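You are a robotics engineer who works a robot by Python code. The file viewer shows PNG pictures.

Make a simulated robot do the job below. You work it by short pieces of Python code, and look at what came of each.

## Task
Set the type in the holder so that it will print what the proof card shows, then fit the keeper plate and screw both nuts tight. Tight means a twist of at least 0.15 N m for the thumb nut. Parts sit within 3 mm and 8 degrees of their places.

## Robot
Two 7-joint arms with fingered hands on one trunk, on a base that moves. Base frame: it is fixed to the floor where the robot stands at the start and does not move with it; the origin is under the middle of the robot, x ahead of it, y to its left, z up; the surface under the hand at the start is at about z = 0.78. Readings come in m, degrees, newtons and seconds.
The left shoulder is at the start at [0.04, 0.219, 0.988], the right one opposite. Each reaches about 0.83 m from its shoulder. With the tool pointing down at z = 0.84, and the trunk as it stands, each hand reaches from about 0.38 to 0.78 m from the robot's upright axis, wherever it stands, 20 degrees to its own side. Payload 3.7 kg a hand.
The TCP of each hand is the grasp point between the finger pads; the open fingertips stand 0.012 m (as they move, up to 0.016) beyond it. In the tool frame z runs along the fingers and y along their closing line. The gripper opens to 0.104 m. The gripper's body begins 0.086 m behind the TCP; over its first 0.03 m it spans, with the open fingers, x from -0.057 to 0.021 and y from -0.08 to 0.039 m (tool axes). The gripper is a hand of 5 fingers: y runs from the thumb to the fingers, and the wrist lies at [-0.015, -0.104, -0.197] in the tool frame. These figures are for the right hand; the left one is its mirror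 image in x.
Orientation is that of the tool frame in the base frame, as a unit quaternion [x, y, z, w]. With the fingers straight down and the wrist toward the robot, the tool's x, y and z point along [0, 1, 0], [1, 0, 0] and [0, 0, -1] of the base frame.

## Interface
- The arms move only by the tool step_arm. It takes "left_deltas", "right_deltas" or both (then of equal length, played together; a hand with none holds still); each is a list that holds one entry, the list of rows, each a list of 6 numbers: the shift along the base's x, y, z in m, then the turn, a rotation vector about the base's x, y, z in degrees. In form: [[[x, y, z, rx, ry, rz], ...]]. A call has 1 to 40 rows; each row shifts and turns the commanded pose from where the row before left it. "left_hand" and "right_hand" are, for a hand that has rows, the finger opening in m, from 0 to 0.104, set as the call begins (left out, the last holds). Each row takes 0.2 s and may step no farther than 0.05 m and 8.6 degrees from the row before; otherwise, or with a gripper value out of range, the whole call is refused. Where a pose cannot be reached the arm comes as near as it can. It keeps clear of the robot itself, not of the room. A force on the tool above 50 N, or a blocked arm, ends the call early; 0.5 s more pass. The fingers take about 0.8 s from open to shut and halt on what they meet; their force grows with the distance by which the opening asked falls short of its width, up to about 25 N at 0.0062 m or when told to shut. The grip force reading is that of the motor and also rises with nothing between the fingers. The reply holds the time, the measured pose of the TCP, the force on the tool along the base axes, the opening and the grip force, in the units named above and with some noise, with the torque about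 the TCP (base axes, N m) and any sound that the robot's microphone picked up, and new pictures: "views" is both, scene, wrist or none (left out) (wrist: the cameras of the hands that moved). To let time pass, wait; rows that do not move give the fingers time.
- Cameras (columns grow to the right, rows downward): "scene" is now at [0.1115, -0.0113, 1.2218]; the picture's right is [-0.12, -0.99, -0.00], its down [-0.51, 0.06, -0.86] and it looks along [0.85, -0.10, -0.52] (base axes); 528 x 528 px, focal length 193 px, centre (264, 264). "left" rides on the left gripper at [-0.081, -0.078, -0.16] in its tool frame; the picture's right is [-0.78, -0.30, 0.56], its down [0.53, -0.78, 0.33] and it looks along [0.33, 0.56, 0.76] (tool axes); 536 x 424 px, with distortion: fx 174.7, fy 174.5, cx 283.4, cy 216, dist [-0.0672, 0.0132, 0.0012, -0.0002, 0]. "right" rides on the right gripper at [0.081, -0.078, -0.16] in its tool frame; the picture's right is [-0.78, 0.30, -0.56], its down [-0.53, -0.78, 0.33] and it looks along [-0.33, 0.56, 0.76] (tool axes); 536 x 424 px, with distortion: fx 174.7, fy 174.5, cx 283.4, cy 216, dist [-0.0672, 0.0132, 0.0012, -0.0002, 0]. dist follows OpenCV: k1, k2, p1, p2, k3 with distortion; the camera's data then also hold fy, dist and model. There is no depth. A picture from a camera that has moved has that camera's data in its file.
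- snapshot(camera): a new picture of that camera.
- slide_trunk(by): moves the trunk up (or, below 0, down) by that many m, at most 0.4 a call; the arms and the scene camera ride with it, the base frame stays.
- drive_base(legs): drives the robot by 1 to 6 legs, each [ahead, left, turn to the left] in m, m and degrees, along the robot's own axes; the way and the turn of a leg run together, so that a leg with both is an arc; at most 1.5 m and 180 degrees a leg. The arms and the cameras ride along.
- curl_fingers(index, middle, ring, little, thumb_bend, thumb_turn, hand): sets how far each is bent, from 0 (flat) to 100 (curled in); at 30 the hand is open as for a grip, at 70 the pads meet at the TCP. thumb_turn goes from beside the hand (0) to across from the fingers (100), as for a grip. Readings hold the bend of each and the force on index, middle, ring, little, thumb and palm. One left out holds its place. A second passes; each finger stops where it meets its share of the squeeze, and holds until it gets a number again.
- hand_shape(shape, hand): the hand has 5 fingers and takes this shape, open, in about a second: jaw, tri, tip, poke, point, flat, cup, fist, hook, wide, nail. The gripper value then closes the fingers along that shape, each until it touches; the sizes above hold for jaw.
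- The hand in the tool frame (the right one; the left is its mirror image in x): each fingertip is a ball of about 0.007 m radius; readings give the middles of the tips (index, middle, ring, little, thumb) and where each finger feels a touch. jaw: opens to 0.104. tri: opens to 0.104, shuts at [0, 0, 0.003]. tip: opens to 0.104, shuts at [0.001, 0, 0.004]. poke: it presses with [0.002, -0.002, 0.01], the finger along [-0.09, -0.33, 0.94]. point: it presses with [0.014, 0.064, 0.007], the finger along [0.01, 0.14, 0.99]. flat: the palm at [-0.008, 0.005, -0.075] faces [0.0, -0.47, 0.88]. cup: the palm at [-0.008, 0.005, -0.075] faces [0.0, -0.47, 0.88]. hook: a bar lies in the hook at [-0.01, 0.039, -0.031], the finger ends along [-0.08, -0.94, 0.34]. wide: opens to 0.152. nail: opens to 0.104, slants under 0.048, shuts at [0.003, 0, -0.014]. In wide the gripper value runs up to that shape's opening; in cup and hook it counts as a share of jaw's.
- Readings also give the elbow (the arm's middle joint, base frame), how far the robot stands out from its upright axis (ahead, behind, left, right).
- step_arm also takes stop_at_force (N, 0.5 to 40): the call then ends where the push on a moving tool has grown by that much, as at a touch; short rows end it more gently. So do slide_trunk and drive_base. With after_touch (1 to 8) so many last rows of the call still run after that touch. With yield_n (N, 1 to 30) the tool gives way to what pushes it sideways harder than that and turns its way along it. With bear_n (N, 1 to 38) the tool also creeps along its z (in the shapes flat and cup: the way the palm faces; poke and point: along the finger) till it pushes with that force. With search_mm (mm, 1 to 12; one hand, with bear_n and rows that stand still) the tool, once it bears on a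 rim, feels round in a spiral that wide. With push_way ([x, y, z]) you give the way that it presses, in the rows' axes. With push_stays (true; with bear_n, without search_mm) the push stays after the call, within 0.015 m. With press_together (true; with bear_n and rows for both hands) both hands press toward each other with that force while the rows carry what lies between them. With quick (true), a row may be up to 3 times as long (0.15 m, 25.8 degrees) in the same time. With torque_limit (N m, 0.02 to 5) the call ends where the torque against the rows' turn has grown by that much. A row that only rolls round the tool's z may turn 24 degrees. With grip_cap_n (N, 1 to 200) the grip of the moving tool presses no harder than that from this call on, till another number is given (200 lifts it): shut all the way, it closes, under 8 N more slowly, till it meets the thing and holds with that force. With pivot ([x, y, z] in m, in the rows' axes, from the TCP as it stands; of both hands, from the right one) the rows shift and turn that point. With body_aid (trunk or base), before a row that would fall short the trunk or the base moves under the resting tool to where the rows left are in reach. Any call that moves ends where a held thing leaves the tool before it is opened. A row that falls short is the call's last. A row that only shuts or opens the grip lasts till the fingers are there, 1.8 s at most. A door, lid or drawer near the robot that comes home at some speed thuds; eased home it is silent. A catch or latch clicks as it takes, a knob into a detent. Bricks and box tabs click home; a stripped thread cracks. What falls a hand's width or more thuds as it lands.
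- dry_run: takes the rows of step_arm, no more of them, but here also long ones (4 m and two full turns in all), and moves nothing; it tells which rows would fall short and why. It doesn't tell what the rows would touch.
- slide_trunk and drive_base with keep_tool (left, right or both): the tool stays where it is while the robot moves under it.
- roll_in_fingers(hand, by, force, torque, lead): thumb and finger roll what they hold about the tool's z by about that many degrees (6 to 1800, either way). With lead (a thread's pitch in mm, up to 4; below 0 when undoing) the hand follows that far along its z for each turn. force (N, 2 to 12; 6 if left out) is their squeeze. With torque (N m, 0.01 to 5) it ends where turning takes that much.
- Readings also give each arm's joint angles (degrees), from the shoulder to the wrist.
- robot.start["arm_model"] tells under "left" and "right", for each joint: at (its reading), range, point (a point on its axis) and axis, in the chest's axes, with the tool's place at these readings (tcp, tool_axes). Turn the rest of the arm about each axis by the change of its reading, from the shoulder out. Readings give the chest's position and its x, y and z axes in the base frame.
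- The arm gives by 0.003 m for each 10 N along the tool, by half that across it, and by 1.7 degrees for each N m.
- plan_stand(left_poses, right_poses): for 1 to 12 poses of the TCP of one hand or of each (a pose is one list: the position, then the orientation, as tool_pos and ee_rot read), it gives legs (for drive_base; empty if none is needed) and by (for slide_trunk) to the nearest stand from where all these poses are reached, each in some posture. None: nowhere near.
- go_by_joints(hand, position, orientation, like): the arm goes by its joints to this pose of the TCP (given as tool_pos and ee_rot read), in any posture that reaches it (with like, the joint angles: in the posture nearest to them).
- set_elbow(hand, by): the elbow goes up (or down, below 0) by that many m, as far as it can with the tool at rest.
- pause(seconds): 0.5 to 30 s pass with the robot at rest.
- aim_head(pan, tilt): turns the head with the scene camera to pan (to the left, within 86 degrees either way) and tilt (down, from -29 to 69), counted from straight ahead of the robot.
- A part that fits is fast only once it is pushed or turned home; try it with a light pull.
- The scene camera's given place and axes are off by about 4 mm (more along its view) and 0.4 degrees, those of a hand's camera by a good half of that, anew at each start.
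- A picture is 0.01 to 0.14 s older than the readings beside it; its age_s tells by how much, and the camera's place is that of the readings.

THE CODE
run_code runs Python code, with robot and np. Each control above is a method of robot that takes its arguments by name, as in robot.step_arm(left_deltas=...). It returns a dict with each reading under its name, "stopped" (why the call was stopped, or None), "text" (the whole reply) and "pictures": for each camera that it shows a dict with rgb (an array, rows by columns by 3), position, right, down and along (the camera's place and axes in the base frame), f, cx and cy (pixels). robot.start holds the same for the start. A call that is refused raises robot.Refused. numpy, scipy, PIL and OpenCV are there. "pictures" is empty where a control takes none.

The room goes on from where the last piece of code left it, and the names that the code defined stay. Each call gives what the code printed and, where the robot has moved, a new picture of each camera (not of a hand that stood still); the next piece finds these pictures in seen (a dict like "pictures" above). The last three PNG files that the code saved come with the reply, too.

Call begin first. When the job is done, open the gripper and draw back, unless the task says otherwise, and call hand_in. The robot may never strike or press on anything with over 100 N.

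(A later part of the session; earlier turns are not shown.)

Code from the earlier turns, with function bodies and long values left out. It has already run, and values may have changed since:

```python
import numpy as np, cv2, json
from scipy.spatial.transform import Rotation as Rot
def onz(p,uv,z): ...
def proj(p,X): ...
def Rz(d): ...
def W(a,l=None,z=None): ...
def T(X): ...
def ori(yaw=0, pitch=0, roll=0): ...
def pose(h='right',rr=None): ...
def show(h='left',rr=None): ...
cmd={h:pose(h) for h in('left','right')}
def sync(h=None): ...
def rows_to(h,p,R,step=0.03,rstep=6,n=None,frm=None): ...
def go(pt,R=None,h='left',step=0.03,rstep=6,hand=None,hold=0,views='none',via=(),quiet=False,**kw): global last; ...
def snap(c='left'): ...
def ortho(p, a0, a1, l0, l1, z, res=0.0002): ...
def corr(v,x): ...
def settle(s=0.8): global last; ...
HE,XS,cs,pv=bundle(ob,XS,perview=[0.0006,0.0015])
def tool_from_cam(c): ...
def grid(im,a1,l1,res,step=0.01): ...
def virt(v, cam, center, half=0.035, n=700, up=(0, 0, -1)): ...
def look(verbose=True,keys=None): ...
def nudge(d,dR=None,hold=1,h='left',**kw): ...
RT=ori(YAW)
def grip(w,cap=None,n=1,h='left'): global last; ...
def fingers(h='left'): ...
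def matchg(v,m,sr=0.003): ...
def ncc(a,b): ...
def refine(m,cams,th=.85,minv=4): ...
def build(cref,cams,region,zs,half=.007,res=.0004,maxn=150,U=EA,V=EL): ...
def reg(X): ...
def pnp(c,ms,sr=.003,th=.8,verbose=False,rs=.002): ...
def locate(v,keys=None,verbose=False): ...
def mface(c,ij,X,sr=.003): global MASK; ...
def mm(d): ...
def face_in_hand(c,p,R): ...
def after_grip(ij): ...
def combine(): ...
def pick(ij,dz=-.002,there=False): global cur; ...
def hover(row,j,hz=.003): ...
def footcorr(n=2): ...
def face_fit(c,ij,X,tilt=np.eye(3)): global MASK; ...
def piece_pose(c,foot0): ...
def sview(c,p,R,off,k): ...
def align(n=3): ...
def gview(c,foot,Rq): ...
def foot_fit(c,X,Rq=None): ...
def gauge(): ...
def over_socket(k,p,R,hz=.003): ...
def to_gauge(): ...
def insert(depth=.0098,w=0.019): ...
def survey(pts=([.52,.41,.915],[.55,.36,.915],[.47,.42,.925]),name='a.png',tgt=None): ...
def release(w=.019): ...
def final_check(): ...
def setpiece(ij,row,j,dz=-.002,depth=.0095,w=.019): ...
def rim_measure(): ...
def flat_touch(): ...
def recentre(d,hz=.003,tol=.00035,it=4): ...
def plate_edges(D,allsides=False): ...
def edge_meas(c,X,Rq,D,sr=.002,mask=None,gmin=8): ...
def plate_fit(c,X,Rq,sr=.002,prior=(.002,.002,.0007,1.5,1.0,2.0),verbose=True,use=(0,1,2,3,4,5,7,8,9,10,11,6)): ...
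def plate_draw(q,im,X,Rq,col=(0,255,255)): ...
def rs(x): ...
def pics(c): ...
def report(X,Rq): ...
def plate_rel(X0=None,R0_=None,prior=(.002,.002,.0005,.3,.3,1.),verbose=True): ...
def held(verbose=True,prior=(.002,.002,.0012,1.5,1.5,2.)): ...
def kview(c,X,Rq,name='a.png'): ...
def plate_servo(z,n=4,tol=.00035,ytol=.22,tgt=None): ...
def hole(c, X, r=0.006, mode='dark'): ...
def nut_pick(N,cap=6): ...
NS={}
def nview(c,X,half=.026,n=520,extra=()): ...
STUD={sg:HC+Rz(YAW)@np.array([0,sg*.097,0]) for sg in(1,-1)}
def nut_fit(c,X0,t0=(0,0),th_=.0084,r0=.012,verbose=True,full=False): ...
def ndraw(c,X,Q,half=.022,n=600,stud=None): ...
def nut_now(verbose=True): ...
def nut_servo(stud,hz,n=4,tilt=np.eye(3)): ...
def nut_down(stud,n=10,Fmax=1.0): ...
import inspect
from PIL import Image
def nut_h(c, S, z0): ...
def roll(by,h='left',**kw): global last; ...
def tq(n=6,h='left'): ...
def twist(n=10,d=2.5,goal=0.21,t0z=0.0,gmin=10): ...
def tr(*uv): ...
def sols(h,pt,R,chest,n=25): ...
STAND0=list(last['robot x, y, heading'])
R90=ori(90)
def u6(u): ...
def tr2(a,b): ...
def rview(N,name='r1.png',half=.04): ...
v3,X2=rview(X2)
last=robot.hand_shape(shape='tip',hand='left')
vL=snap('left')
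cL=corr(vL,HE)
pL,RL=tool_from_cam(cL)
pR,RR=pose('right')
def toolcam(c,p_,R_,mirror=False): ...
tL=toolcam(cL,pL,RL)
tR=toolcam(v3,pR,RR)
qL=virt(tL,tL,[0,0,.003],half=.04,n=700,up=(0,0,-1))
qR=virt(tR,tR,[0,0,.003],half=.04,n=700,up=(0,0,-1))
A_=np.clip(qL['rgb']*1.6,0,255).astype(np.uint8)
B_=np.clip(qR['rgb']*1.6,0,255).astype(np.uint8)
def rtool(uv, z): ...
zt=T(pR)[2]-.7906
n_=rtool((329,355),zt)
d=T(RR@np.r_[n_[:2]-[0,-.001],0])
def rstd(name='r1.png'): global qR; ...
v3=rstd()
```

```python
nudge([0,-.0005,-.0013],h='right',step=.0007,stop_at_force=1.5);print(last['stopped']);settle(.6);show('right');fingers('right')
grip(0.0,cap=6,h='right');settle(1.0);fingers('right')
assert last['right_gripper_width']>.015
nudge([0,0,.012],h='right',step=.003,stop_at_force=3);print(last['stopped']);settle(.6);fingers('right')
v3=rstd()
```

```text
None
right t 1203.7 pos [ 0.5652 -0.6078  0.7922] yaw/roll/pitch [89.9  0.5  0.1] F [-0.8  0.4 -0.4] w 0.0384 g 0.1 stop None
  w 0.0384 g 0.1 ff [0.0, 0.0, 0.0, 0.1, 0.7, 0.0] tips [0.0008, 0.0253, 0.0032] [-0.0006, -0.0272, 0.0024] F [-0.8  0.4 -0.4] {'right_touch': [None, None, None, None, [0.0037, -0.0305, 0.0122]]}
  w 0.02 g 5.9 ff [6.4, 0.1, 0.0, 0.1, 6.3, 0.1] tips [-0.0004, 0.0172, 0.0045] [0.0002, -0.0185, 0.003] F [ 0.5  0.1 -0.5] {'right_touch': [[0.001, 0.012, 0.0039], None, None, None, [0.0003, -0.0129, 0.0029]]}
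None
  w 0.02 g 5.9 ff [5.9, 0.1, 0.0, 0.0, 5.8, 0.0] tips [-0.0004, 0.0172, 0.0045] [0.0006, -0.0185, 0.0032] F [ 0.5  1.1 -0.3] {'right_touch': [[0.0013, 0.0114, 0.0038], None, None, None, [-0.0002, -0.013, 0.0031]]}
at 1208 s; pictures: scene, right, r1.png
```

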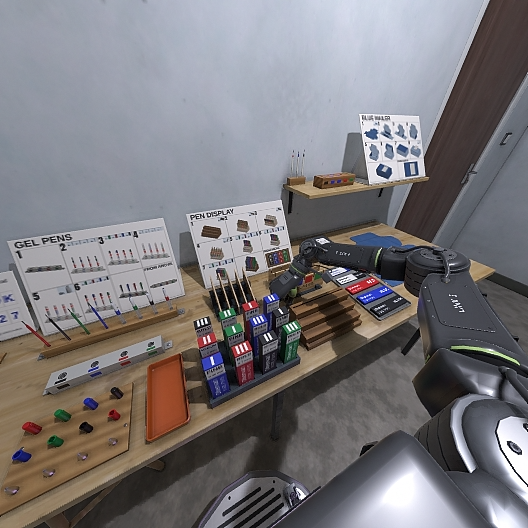

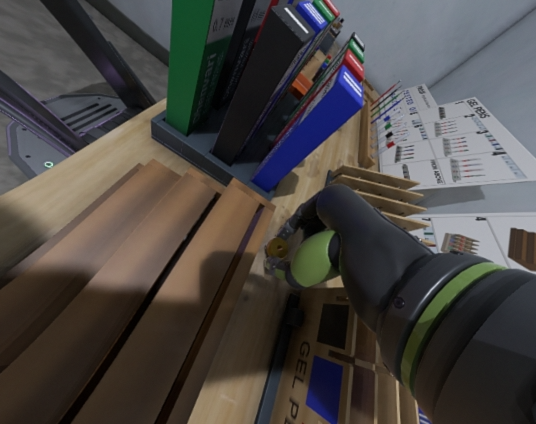

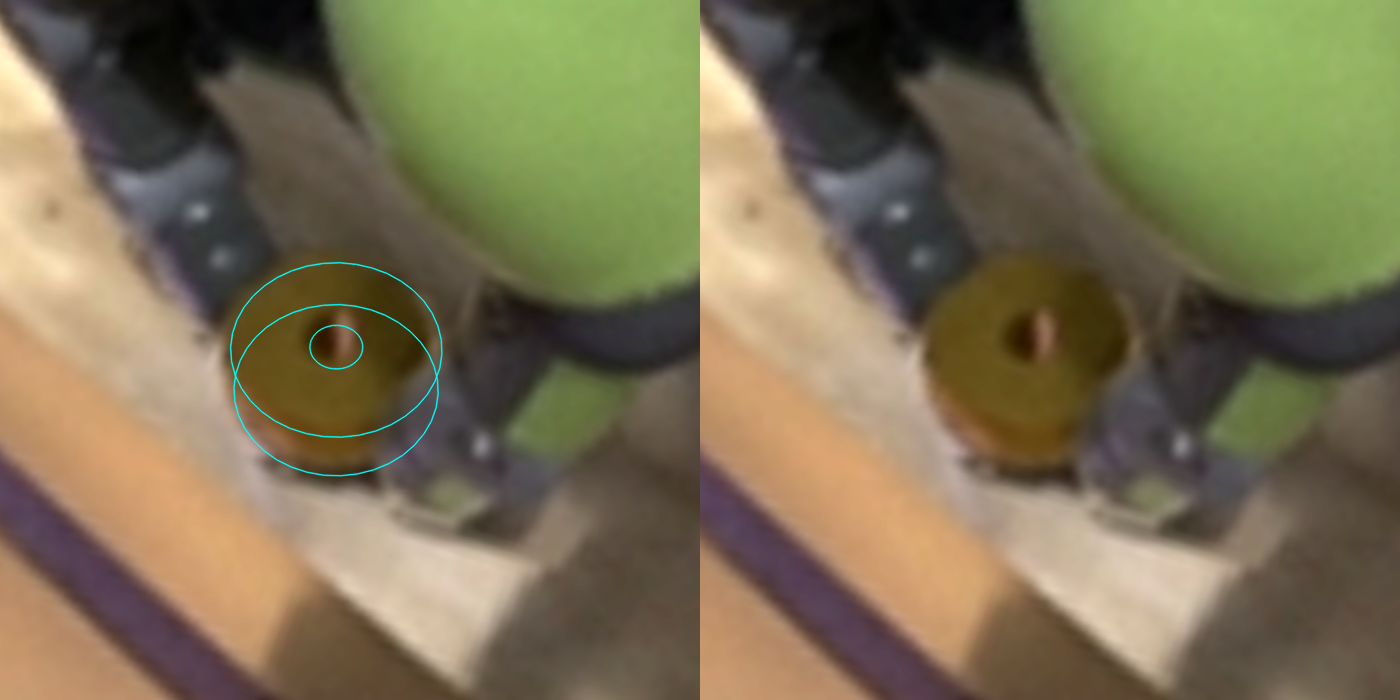

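```python
go([.565,-.608,.90],R90,h='right',step=.006,stop_at_force=3);assert not last['stopped']
go([.567,-.608,1.04],R90,h='right',step=.012,hold=1);fingers('right')
assert last['right_gripper_width']>.015 and not last['stopped']
va=snap('right');Image.fromarray(cv2.resize(va['rgb'],None,fx=2,fy=2,interpolation=cv2.INTER_CUBIC)).save('r2.png')
robot.aim_head(pan=0,tilt=35)
b=np.array(last['robot x, y, heading']);d=Rz(-b[2])[:2,:2]@(np.array(STAND0[:2])-b[:2]);print(d)
last=robot.drive_base(legs=[[float(d[0]),float(d[1]),0]]);print(last['stopped'],last['robot x, y, heading'],STAND0);sync()
print(T(cmd['left'][0]),T(cmd['right'][0]),last['right_joint angles'],last['stands out']);fingers('right')
```

```text
right t 1212.5 pos [ 0.5656 -0.6078  0.9008] yaw/roll/pitch [90.   0.3  0. ] F [ 0.7  0.1 -0.9] w 0.0193 g 5.5 stop None
right t 1215.6 pos [ 0.5671 -0.6085  1.0413] yaw/roll/pitch [89.9  0.4  0.1] F [-1.   0.7 -0.2] w 0.0192 g 5.8 stop None
  w 0.0192 g 5.8 ff [5.8, 0.1, 0.0, 0.0, 5.8, 0.1] tips [-0.0001, 0.0168, 0.0039] [-0.0001, -0.0173, 0.0033] F [-1.   0.7 -0.2] {'right_touch': [[0.0001, 0.0136, 0.0038], None, None, None, [-0.0001, -0.0122, 0.0032]]}
[-0.0007  0.2004]
None [-0.0052, -0.1436, -36.6] [-0.0031, -0.1452, -36.7]
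[0.4991 0.2518 1.0221] [ 0.5664 -0.4061  1.0422] [113.3, 53.7, -98.3, 71.9, -45.1, 91.1, 113.1] [0.552, 0.388, 0.603, 0.527]
  w 0.0192 g 6.0 ff [5.9, 0.1, 0.0, 0.0, 5.8, 0.0] tips [-0.0001, 0.0168, 0.0039] [-0.0001, -0.0173, 0.0033] F [ 0.1 -0.  -1.5] {'right_touch': [[0.0004, 0.0133, 0.0035], None, None, None, [0.0004, -0.0119, 0.0032]]}
at 1219 s; pictures: scene, right, left, r2.png
```

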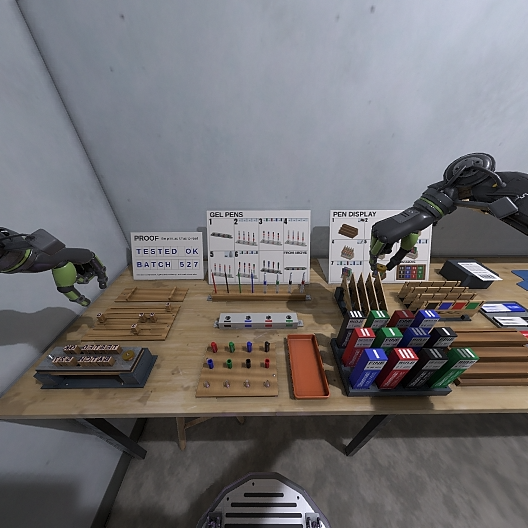

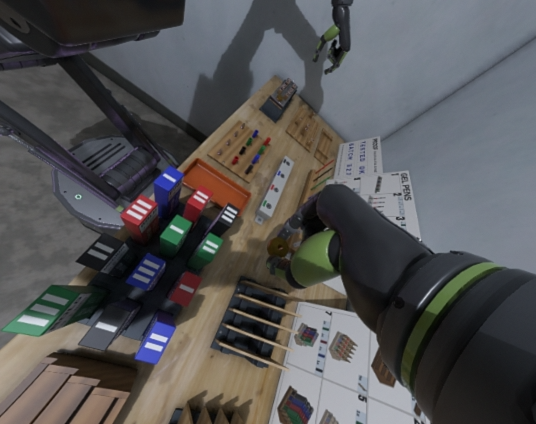

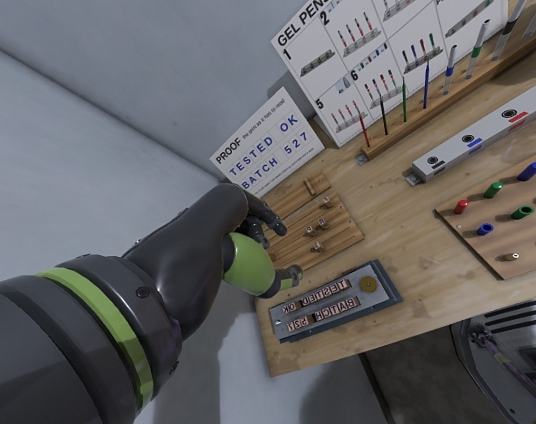

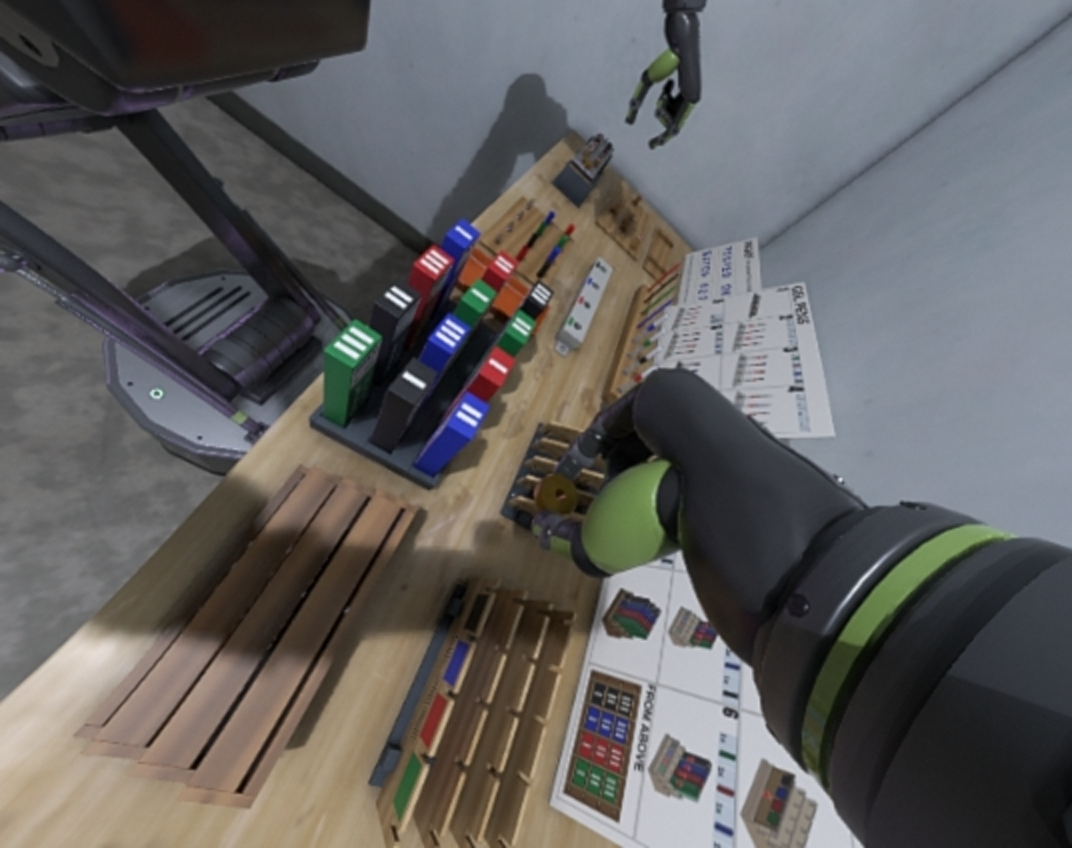

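```python
c,p,R=look(True)
Image.fromarray(grid(ortho(c,.38,.75,-.1,.3,.7786,.0004)*1.3,.75,.3,.0004,.02)).save('o.png')
go([.47,.33,1.03],RT,hold=1)
D=np.array([.55,.115,.7925])
ch=np.array(last['chest position']);hd=last['robot x, y, heading'][2]
for yw in(90,100):
    Rd=ori(yw);f0=cmd['right'];rows=rows_to('right',W([.53,-.15,1.03]),Rd,.05,6,frm=f0);f1=(W([.53,-.15,1.03]),Rd)
    rows+=rows_to('right',W([D[0],D[1],.95]),Rd,.05,6,frm=f1)+rows_to('right',W(D),Rd,.04,6,frm=(W([D[0],D[1],.95]),Rd))
    print(yw,robot.dry_run(right_deltas=[rows])['text'])
```

```text
n 69 med 0.11 nbad 2 dx [-0.12  0.3   0.33] dr [ 0.07 -0.02  0.04]
  vis pos [ 499.63  252.35 1020.6 ] -cmd [ 0.56  0.52 -1.5 ] ypr [ 0.2  -0.14  0.05]
left t 1220.1 pos [0.4706 0.3298 1.0292] yaw/roll/pitch [ 0.1 -0.2  0.2] F [-0.7  0.7 -0.3] w 0.0369 g 0.0 stop None
90 every row is in reach
right fingertips at the last pose, as now bent (base frame): [[0.521, -0.221, 0.788], [0.516, -0.24, 0.851], [0.528, -0.253, 0.857], [0.537, -0.261, 0.862], [0.501, -0.249, 0.789]]
100 every row is in reach
right fingertips at the last pose, as now bent (base frame): [[0.519, -0.219, 0.788], [0.517, -0.239, 0.851], [0.531, -0.25, 0.857], [0.542, -0.256, 0.862], [0.503, -0.25, 0.789]]
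at 1220 s; pictures: scene, left, o.png
```

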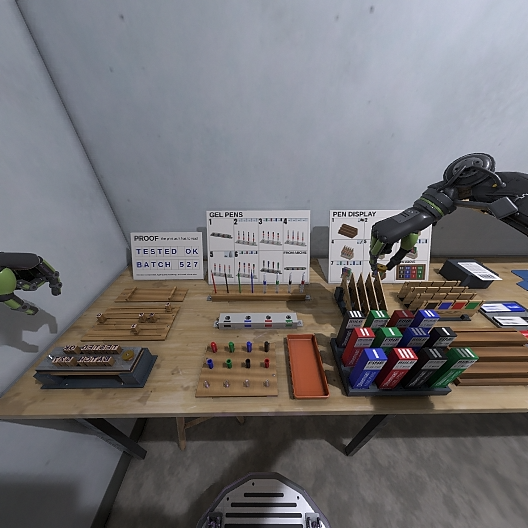

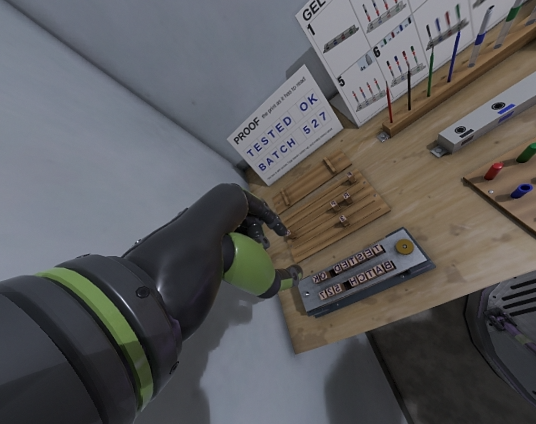

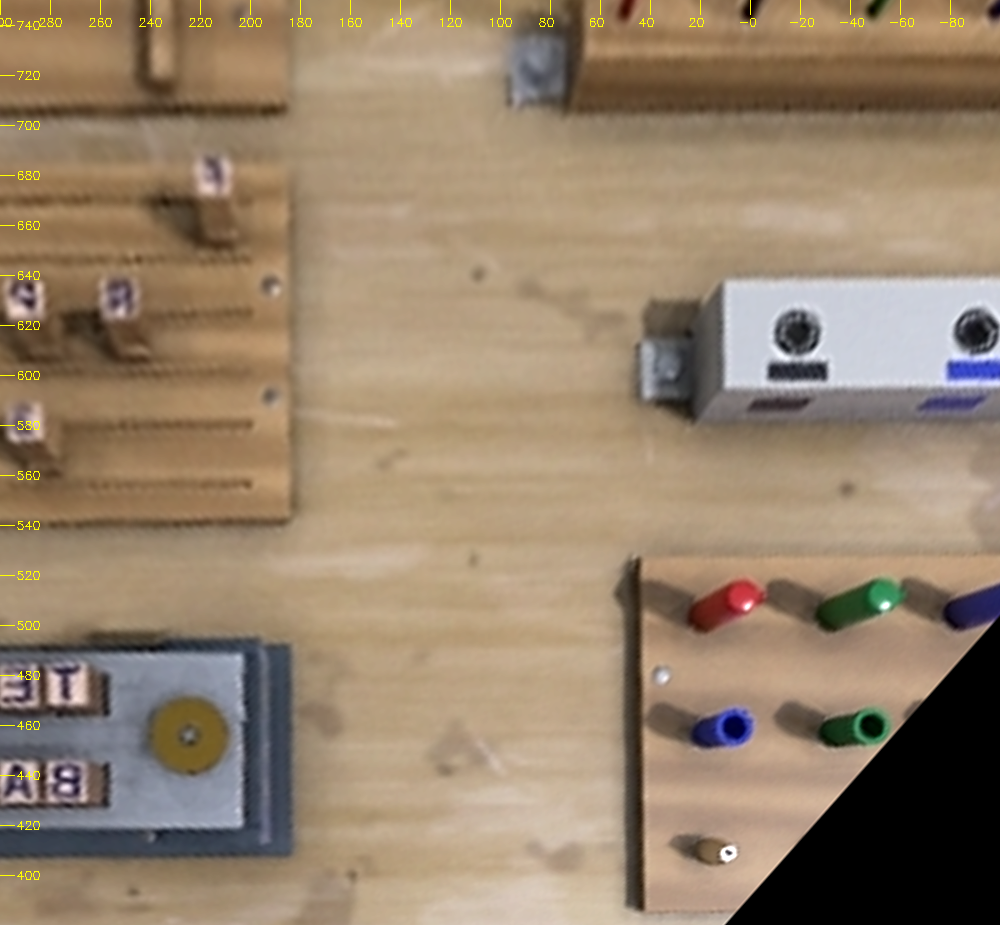

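```python
D=np.array([.56,.105,.7925])
go([.54,-.15,1.03],R90,h='right',step=.018);print(last['right_joint angles'],T(last['right_elbow']))
go([D[0],D[1],.95],R90,h='right',step=.015,hold=1,stop_at_force=5);print(last['right_joint angles'],T(last['right_elbow']),last['chest position']);fingers('right')
assert not last['stopped']
go([D[0],D[1],.87],R90,h='right',step=.01,hold=1,stop_at_force=4);print(last['right_joint angles'],T(last['right_elbow']),last['chest position']);fingers('right')
print(T(cmd['right'][0])-T(pose('right')[0]))
```

```text
right t 1223.6 pos [ 0.54   -0.1503  1.0289] yaw/roll/pitch [90.  -0.2 -0.2] F [ 0.6 -0.  -0.2] w 0.0196 g 6.0 stop None
[113.6, 31.8, -98.1, 89.0, -48.6, 64.4, 142.3] [ 0.378  -0.4843  1.1988]
right t 1235.0 pos [0.5614 0.1042 0.9502] yaw/roll/pitch [90.  -0.2 -0.2] F [ 0.1 -0.2  0.4] w 0.02 g 5.9 stop None
[100.7, -12.1, -95.6, 50.9, -57.8, 58.3, 146.9] [ 0.4212 -0.2522  1.1425] [-0.0019, -0.1413, 1.0861]
  w 0.02 g 5.9 ff [6.0, 0.0, 0.0, 0.0, 6.1, 0.1] tips [-0.0003, 0.0172, 0.004] [0.0009, -0.0186, 0.0028] F [ 0.1 -0.2  0.4] {'right_touch': [[-0.0003, 0.0123, 0.0038], None, None, None, [0.0002, -0.013, 0.0022]]}
right t 1238.6 pos [0.5607 0.1055 0.8702] yaw/roll/pitch [90.  -0.2 -0.2] F [-0.  -0.1 -0.9] w 0.0189 g 5.8 stop None
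[91.1, -11.8, -95.9, 52.3, -66.0, 53.3, 146.4] [ 0.4234 -0.2538  1.0878] [-0.0009, -0.1416, 1.0837]
  w 0.0189 g 5.8 ff [5.7, 0.0, 0.1, 0.0, 5.8, 0.0] tips [0.0013, 0.0167, 0.0036] [0.001, -0.0179, 0.0028] F [-0.  -0.1 -0.9] {'right_touch': [[0.0009, 0.0124, 0.0045], None, None, None, [0.0002, -0.012, 0.0029]]}
[-0.0007 -0.0005 -0.0002]
at 1239 s; pictures: scene, right
```

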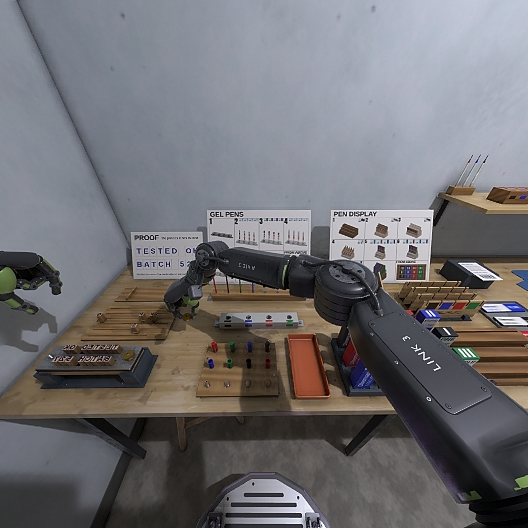

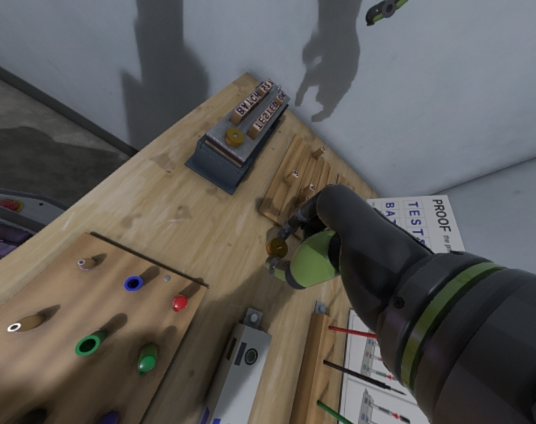

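```python
last=robot.set_elbow(hand='right',by=.05);print(last['stopped'],last['right_joint angles'],T(last['right_elbow']));show('right');fingers('right');sync('right')
go([D[0],D[1],.83],R90,h='right',step=.008,hold=1,stop_at_force=4);print(last['right_joint angles'],T(last['right_elbow']),last['chest position']);fingers('right')
```

```text
None [101.3, -14.7, -116.2, 52.4, -37.7, 44.2, 137.1] [ 0.4165 -0.2431  1.1369]
right t 1239.7 pos [0.5607 0.1054 0.8701] yaw/roll/pitch [90.  -0.2 -0.2] F [ 0.2 -0.5 -0.4] w 0.019 g 6.3 stop None
  w 0.019 g 6.3 ff [5.8, 0.0, 0.1, 0.1, 5.7, 0.1] tips [0.0013, 0.0167, 0.0036] [0.001, -0.0179, 0.0028] F [ 0.2 -0.5 -0.4] {'right_touch': [[0.0007, 0.0125, 0.0036], None, None, None, [0.001, -0.0116, 0.0033]]}
right t 1241.8 pos [0.5611 0.1046 0.8295] yaw/roll/pitch [90.  -0.2 -0.2] F [ 0.9  0.2 -1. ] w 0.0187 g 6.0 stop None
[92.4, -13.8, -110.3, 51.0, -51.0, 44.2, 139.6] [ 0.422  -0.2423  1.0987] [-0.0025, -0.1408, 1.0906]
  w 0.0187 g 6.0 ff [5.7, 0.1, 0.0, 0.0, 5.8, 0.0] tips [0.0013, 0.0167, 0.0036] [-0.0002, -0.0176, 0.0032] F [ 0.9  0.2 -1. ] {'right_touch': [[0.0014, 0.0121, 0.0039], None, None, None, [-0.0003, -0.0123, 0.0025]]}
at 1242 s; pictures: scene, right
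```

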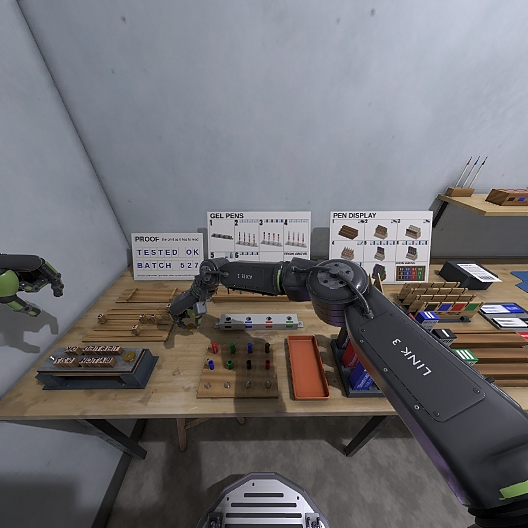

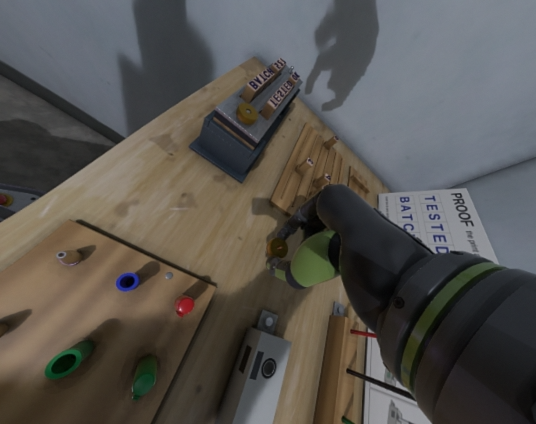

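```python
go([D[0],D[1],.80],R90,h='right',step=.006,hold=1,stop_at_force=3);print(T(last['right_elbow']));assert not last['stopped']
for i in range(12):
    nudge([0,0,-.001],h='right',hold=0);settle(.5);F=T(last['right_mean force']);print('  ',T(pose('right')[0]).round(4),F.round(1),last['right_finger forces'][::4])
    if F[2]>.7: break
v3=rstd('r2.png')
grip(0.037,h='right',n=3);fingers('right')
nudge([0,0,.03],h='right',step=.005);v3=rstd()
go([D[0]-.01,D[1]-.02,.98],R90,h='right',step=.02)
go([.54,-.15,1.06],R90,h='right',step=.03);print(T(last['right_elbow']))
go([.50,-.42,1.10],R90,h='right',step=.03,hold=1);print(last['right_joint angles'],T(last['right_elbow']),last['chest position'])
```

```text
right t 1243.6 pos [0.5601 0.1047 0.7988] yaw/roll/pitch [90.   0.2  0.3] F [0.  0.1 0.5] w 0.0187 g 6.3 stop None
[ 0.4231 -0.2467  1.0612]
   [0.5593 0.1052 0.7977] [ 0. -0. -0.] [5.7, 5.7]
   [0.5604 0.105  0.7978] [ 0.1 -0.3 -0.5] [5.6, 5.6]
   [0.5614 0.1046 0.7958] [-0.2  0.4 -0.2] [5.7, 5.6]
   [0.5616 0.1046 0.7954] [-0.3  0.2  0.4] [5.6, 5.6]
   [0.5592 0.1055 0.7948] [-0.3  0.3 -0.3] [5.5, 5.6]
   [0.5592 0.1055 0.7943] [-0.3 -0.2 -0.4] [5.5, 5.6]
   [0.5614 0.104  0.7929] [ 0.4  0.3 -0.1] [5.6, 5.6]
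   [0.5614 0.104  0.7927] [0.3 0.1 0.3] [6.0, 5.7]
   [0.5614 0.1041 0.7926] [ 0.1 -0.4  2.6] [7.0, 7.0]
  w 0.0328 g 0.2 ff [0.2, 0.0, 0.1, 0.0, 2.9, 0.0] tips [0.0009, 0.0186, 0.0032] [-0.0006, -0.0207, 0.0017] F [-0.7 -1.1  2.2] {'right_touch': [None, None, None, None, [0.0039, -0.0222, 0.0107]]}
right t 1258.7 pos [0.5506 0.0839 0.98  ] yaw/roll/pitch [89.9  0.2  0.3] F [ 0.1 -1.  -0.6] w 0.0365 g 0.0 stop None
right t 1260.9 pos [ 0.5391 -0.1503  1.0611] yaw/roll/pitch [89.9  0.2  0.5] F [-0.2  0.8  0. ] w 0.0365 g 0.1 stop None
[ 0.3927 -0.4839  1.1679]
right t 1263.6 pos [ 0.4993 -0.4209  1.1   ] yaw/roll/pitch [89.9  0.1  0.3] F [ 0.3 -0.   0. ] w 0.0368 g 0.0 stop None
[106.9, 61.7, -74.5, 82.9, -50.3, 101.8, 126.5] [ 0.2775 -0.6077  1.1451] [-0.0044, -0.1427, 1.0913]
at 1264 s; pictures: scene, right, r2.png, r1.png
```

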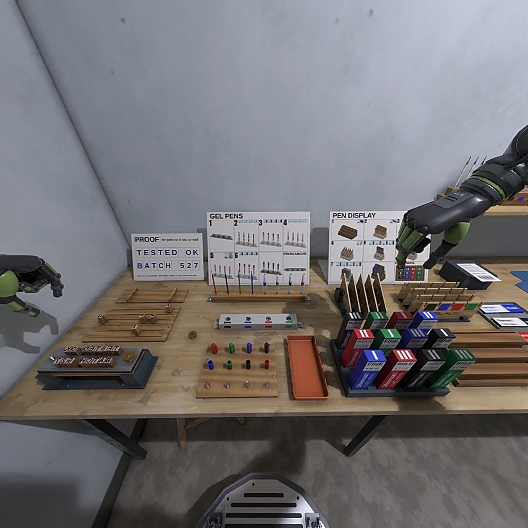

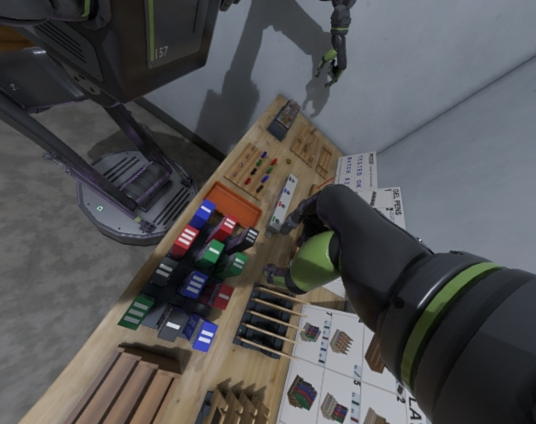

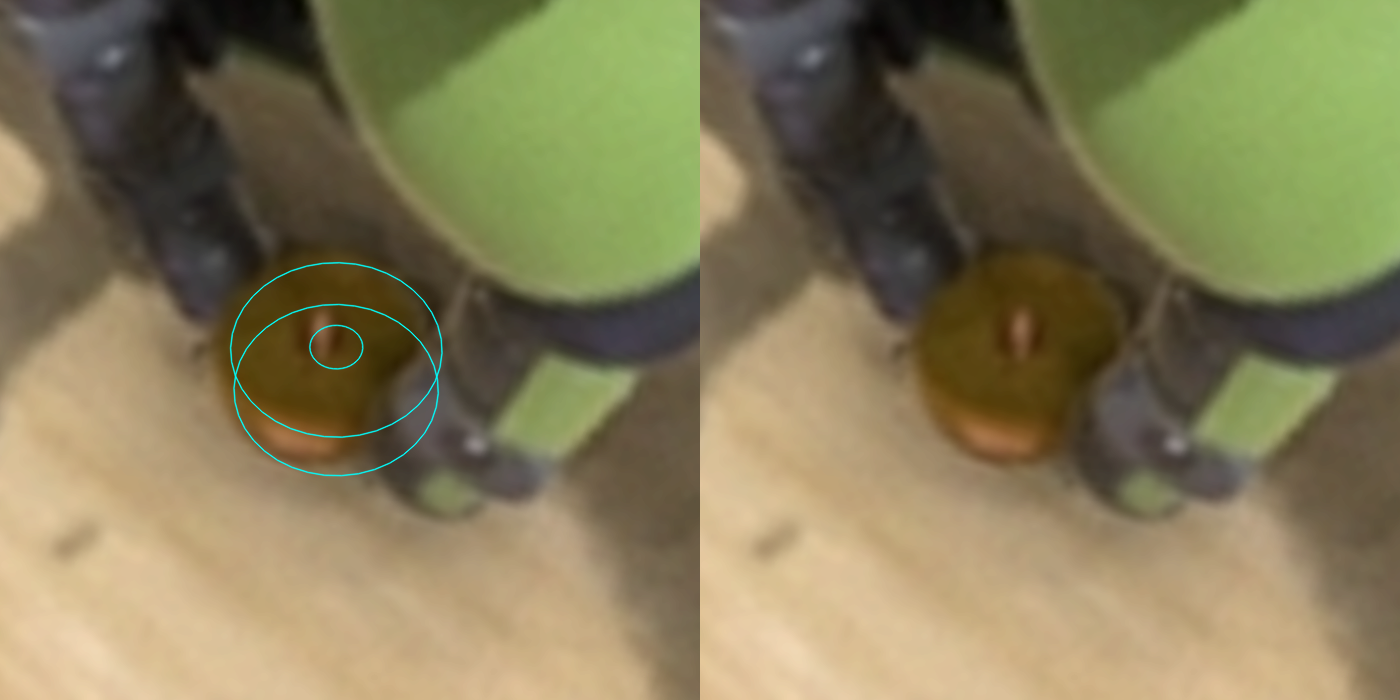

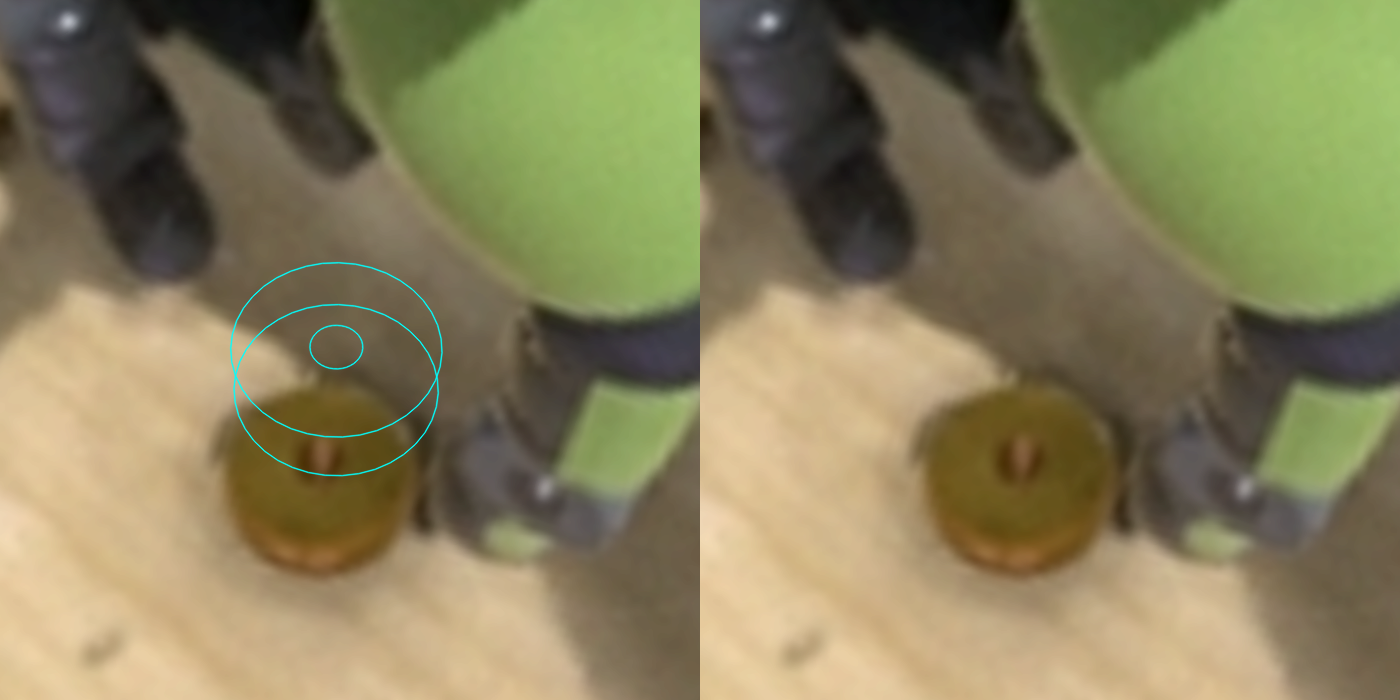

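```python
sync('left')
go([.452,.40,.925],ori(15),step=.02,hold=1);settle(.6);print(last['left_joint angles'],T(last['left_elbow']),last['stands out'])
c,p,R=look(True)
S2=STUD[1].copy()
q=virt(c,c,W(S2+[0,0,.008]),half=.025,n=600,up=(0,0,1));im=np.clip(q['rgb']*1.7,0,255).astype(np.uint8);raw=im.copy();th=np.linspace(0,2*np.pi,40)
for z in(.015,.0035): cv2.polylines(im,[(proj(q,W(S2+np.c_[.003*np.cos(th),.003*np.sin(th),z+0*th]))*8).astype(np.int32)],True,(255,0,255),1,cv2.LINE_AA,3)
Image.fromarray(np.hstack([im,raw])).save('st.png')
go([.56,.105,.86],RT,via=[[.50,.25,.94],[.56,.105,.92]],step=.025,hold=1)
go([.561,.1045,.822],RT,step=.01,hold=1,stop_at_force=3);settle(.6)
c,p,R=look(True);X,Q,bot=nut_fit(c,np.array([.5605,.105,.7906]));X,Q,bot=nut_fit(c,X);print(X,hole(c,X));fingers()
Image.fromarray(ndraw(c,X,Q,half=.03)).save('n1.png')
```

```text
left t 1265.5 pos [0.4504 0.4003 0.925 ] yaw/roll/pitch [14.9  0.  -0.4] F [0.5 0.2 0. ] w 0.0369 g 0.0 stop None
[61.7, 108.2, -62.7, 114.3, 80.6, -53.6, 29.7] [0.0562 0.4082 1.1389] [0.487, 0.385, 0.586, 0.555]
  n 46 med 0.15 nbad 1 dx [-0.36  0.33 -0.77] dr [ 0.07 -0.02  0.04]
  vis pos [451.25 399.64 925.47] -cmd [-0.75 -0.36  0.47] ypr [15.32 -0.03 -0.31]
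left t 1270.5 pos [0.5605 0.1031 0.8594] yaw/roll/pitch [ 0.5  0.4 -0.2] F [-0.7 -0.1 -0.1] w 0.0369 g 0.0 stop None
left t 1272.4 pos [0.5603 0.1035 0.8215] yaw/roll/pitch [ 0.7  0.4 -0.3] F [-0.1  0.2  0.3] w 0.0369 g 0.2 stop None
  n 25 med 0.11 nbad 5 dx [ 0.86 -0.83 -0.25] dr [0.05 0.04 0.04]
  vis pos [559.52 104.09 821.46] -cmd [-1.48 -0.41 -0.54] ypr [ 0.56  0.38 -0.24]
  nut shift [ 0.09 -0.58] tilt about a,l [0.5 9.7] n 64 med 0.24 sd [0.2  0.13 1.27 1.86]
  nut shift [ 0.02 -0.04] tilt about a,l [0.9 9.8] n 64 med 0.22 sd [0.21 0.13 1.29 1.84]
[0.5606 0.1044 0.7906] (array([0.5596, 0.105 , 0.7906]), np.float32(0.0049559646))
  w 0.0369 g 0.0 ff [0.0, 0.0, 0.0, 0.0, 0.0, 0.0] tips [-0.0014, 0.0252, 0.0042] [0.0004, -0.0272, 0.0021] F [-0.3 -0.1  0. ] {}
at 1273 s; pictures: scene, left, st.png, n1.png
```

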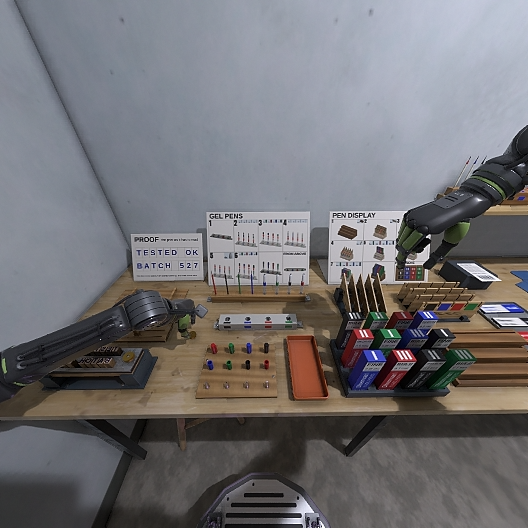

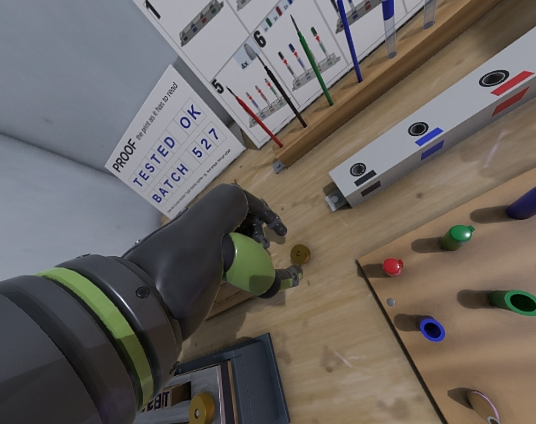

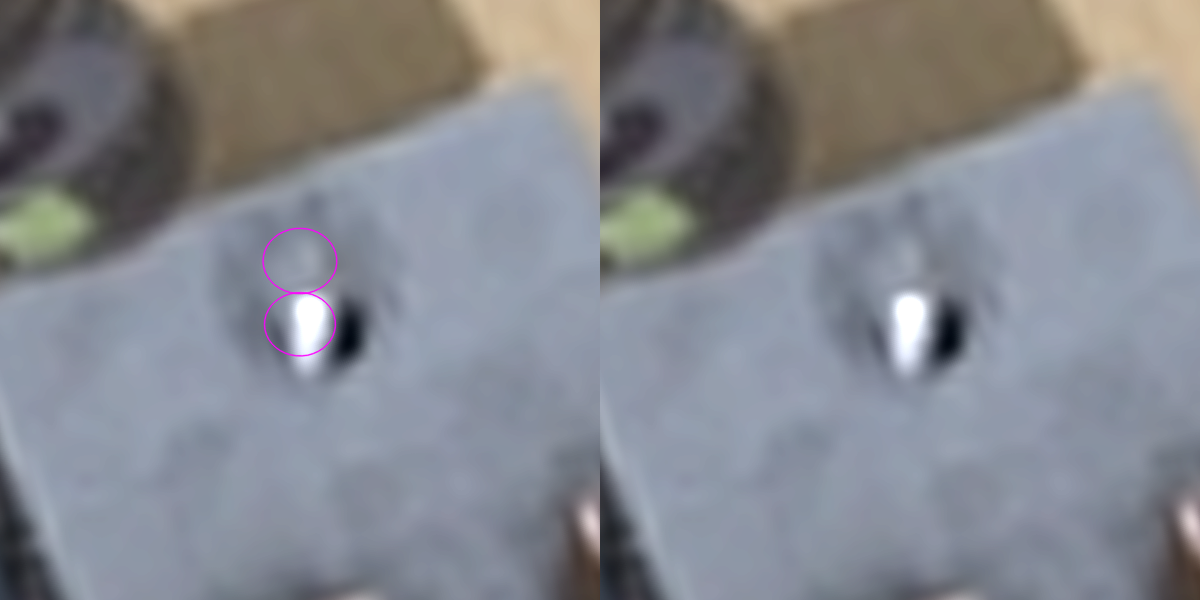

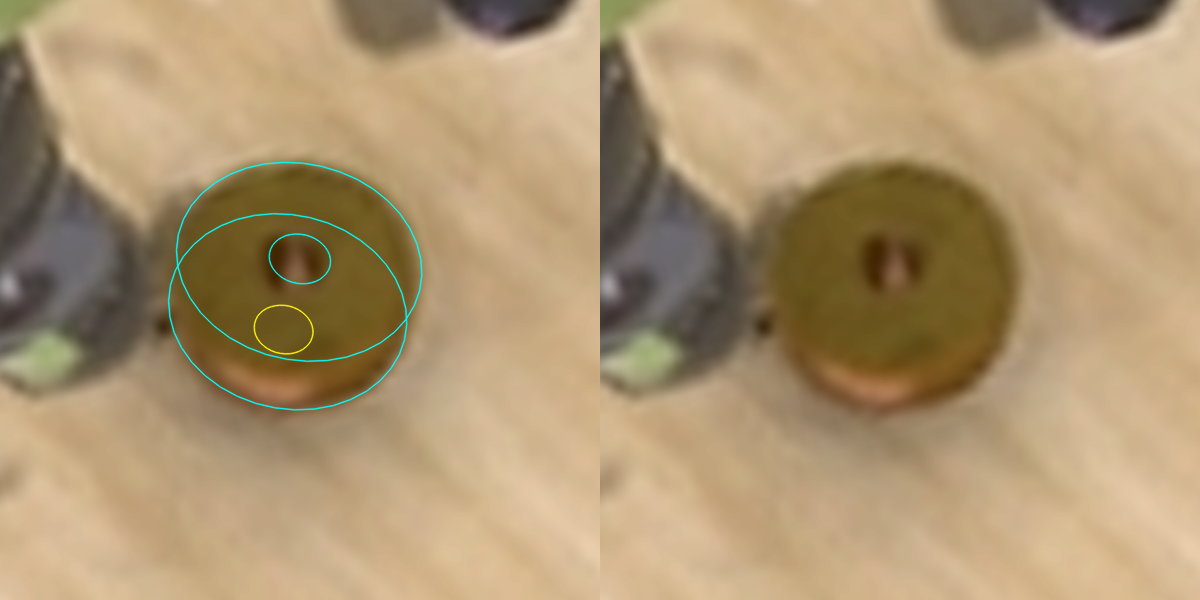

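```python
N=hole(c,X)[0]
c,p,R=nut_pick(N,cap=6)
nudge([0,0,.02],step=.004,stop_at_force=3);settle(.6);fingers()
assert last['left_gripper_width']>.015
c,p,R,X,Q,bot=nut_now();print(mm(NS['off']))
Image.fromarray(ndraw(c,X,Q,half=.03)).save('n1.png')
```

```text
None
  err [-1.41 -0.37 -2.15] 4.56 [-0.3  0.2  0. ]
  err [ 0.21  0.53 -0.29] 4.72 [-0.2 -0.2  1. ]
  err [ 0.08  0.35 -0.58] 4.69 [-0.3 -1.2  2.7]
  w 0.022 g 5.8 ff [7.8, 0.0, 0.1, 0.0, 5.1, 0.0] tips [-0.0004, 0.0157, 0.004] [0.0001, -0.0172, 0.0031] F [1.  0.1 2.4] {'left_touch': [[-0.0004, 0.0136, 0.0068], None, None, None, [-0.0008, -0.0138, 0.0033]]}
  after grip [0.01 0.28 0.  ] off [-0.06 -0.32  1.58]
  w 0.0217 g 5.9 ff [5.2, 0.0, 0.0, 0.0, 5.2, 0.1] tips [-0.0004, 0.0157, 0.004] [0.0001, -0.0172, 0.0031] F [ 0.3  0.1 -0.2] {'left_touch': [[-0.0008, 0.0121, 0.0039], None, None, None, [0.0001, -0.013, 0.0026]]}
  nut shift [-0.12 -0.22] tilt about a,l [-2.   1.3] n 65 med 0.18 sd [0.19 0.08 0.86 1.57]
[-0.59 -0.33  1.23]
at 1282 s; pictures: scene, left, n1.png
```

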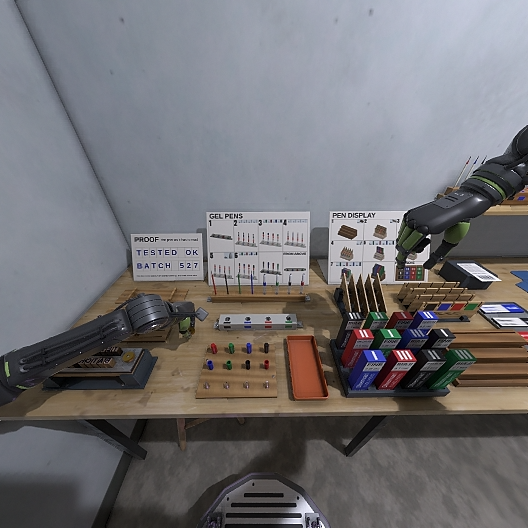

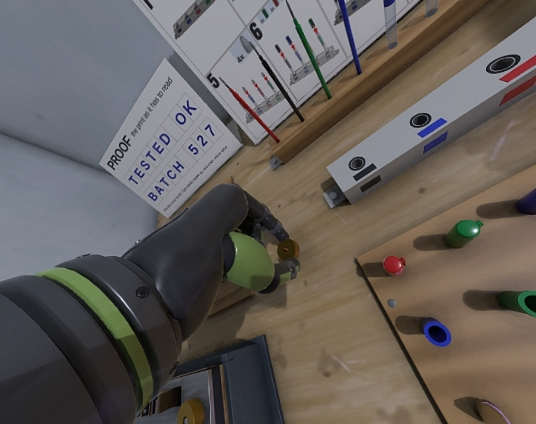

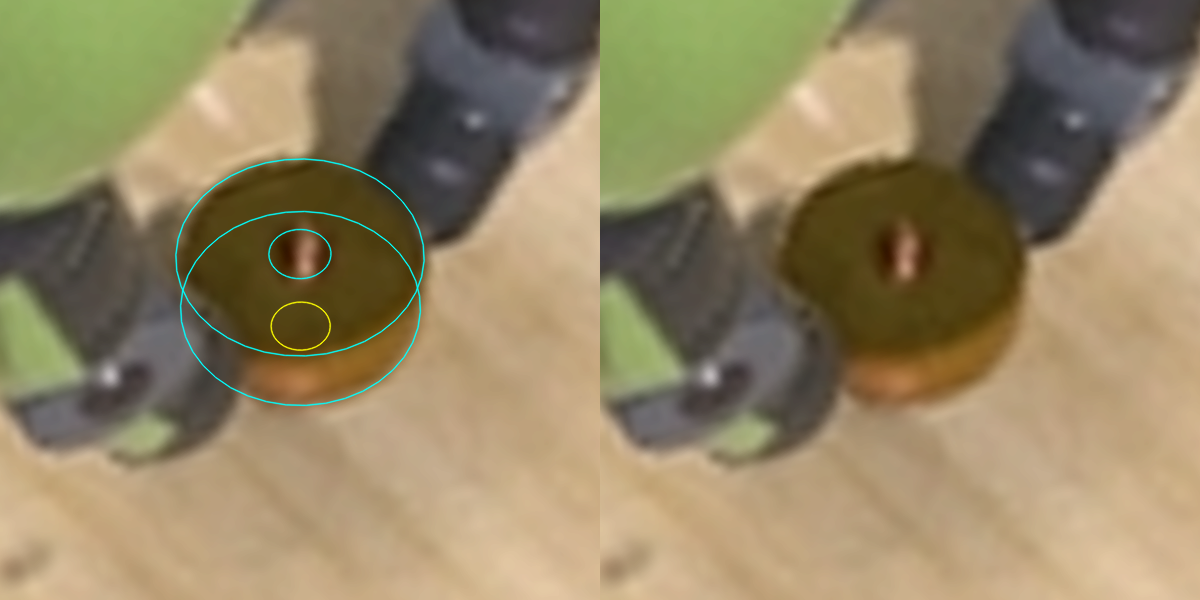

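```python
R10=ori(10)
go([.56,.105,.92],RT,step=.012)
go([S2[0],S2[1],.92],R10,step=.018,via=[[.52,.30,.925]]);print(last['stands out'],T(last['left_elbow']))
go([S2[0],S2[1],.89],R10,step=.008,hold=1,stop_at_force=2.5);settle(.6);fingers();print(last['stands out'])
ts=[]
for i in range(3):
    c,p,R,X,Q,bot=nut_now();ts.append(Rot.from_matrix(Q).as_rotvec(degrees=True)[:2])
print(np.mean(ts,0));look(True)
c,p,R,X,Q,bot=nut_servo(S2,.006)
Image.fromarray(ndraw(c,X,Q,half=.03,stud=S2)).save('n1.png')
```

```text
left t 1284.8 pos [0.56   0.1032 0.9196] yaw/roll/pitch [ 0.6  0.4 -0.5] F [-1.1  1.3 -1.5] w 0.0217 g 6.1 stop None
left t 1289.9 pos [0.4477 0.4072 0.9178] yaw/roll/pitch [10.2 -0.1 -0.1] F [-0.7  0.4  0.4] w 0.0217 g 5.8 stop None
[0.487, 0.388, 0.592, 0.554] [0.052  0.4061 1.1436]
left t 1291.6 pos [0.4483 0.4054 0.8877] yaw/roll/pitch [10.2 -0.1 -0.1] F [-0.1  0.3  0.4] w 0.0217 g 6.2 stop None
  w 0.0217 g 6.1 ff [5.1, 0.0, 0.0, 0.0, 5.1, 0.0] tips [-0.0004, 0.0157, 0.004] [0.0001, -0.0172, 0.0031] F [-1.  -0.3  0.7] {'left_touch': [[-0.0002, 0.0118, 0.0038], None, None, None, [0.0004, -0.013, 0.0036]]}
[0.487, 0.388, 0.592, 0.554]
  nut shift [ 0.26 -0.  ] tilt about a,l [-2.6  3.6] n 64 med 0.19 sd [0.15 0.07 0.73 1.47]
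  nut shift [0.04 0.03] tilt about a,l [-3.   3.7] n 64 med 0.19 sd [0.15 0.07 0.71 1.43]
  nut shift [ 0.02 -0.02] tilt about a,l [-2.7  3.8] n 64 med 0.15 sd [0.15 0.07 0.69 1.48]
[-2.7536  3.698 ]
  n 42 med 0.1 nbad 1 dx [ 0.32  0.11 -0.02] dr [ 0.15 -0.08  0.01]
  vis pos [446.6  406.56 888.73] -cmd [-1.67 -1.54 -1.27] ypr [10.13 -0.05 -0.13]
  nut shift [-0.05  0.01] tilt about a,l [-2.8  3.5] n 64 med 0.2 sd [0.16 0.08 0.76 1.48]
  nut err [ 1.61  2.16 -9.53] tilt [-2.8  3.5]
  nut err [-0.42 -0.34 -0.62] tilt [-3.1  3. ]
  nut err [1.24 0.91 0.48] tilt [-3.4  0.5]
  nut err [-0.43 -0.04  0.75] tilt [-4.5  1.8]
  nut err [ 0.35 -0.51 -0.23] tilt [-4.3  1.1]
at 1298 s; pictures: scene, left, n1.png
```

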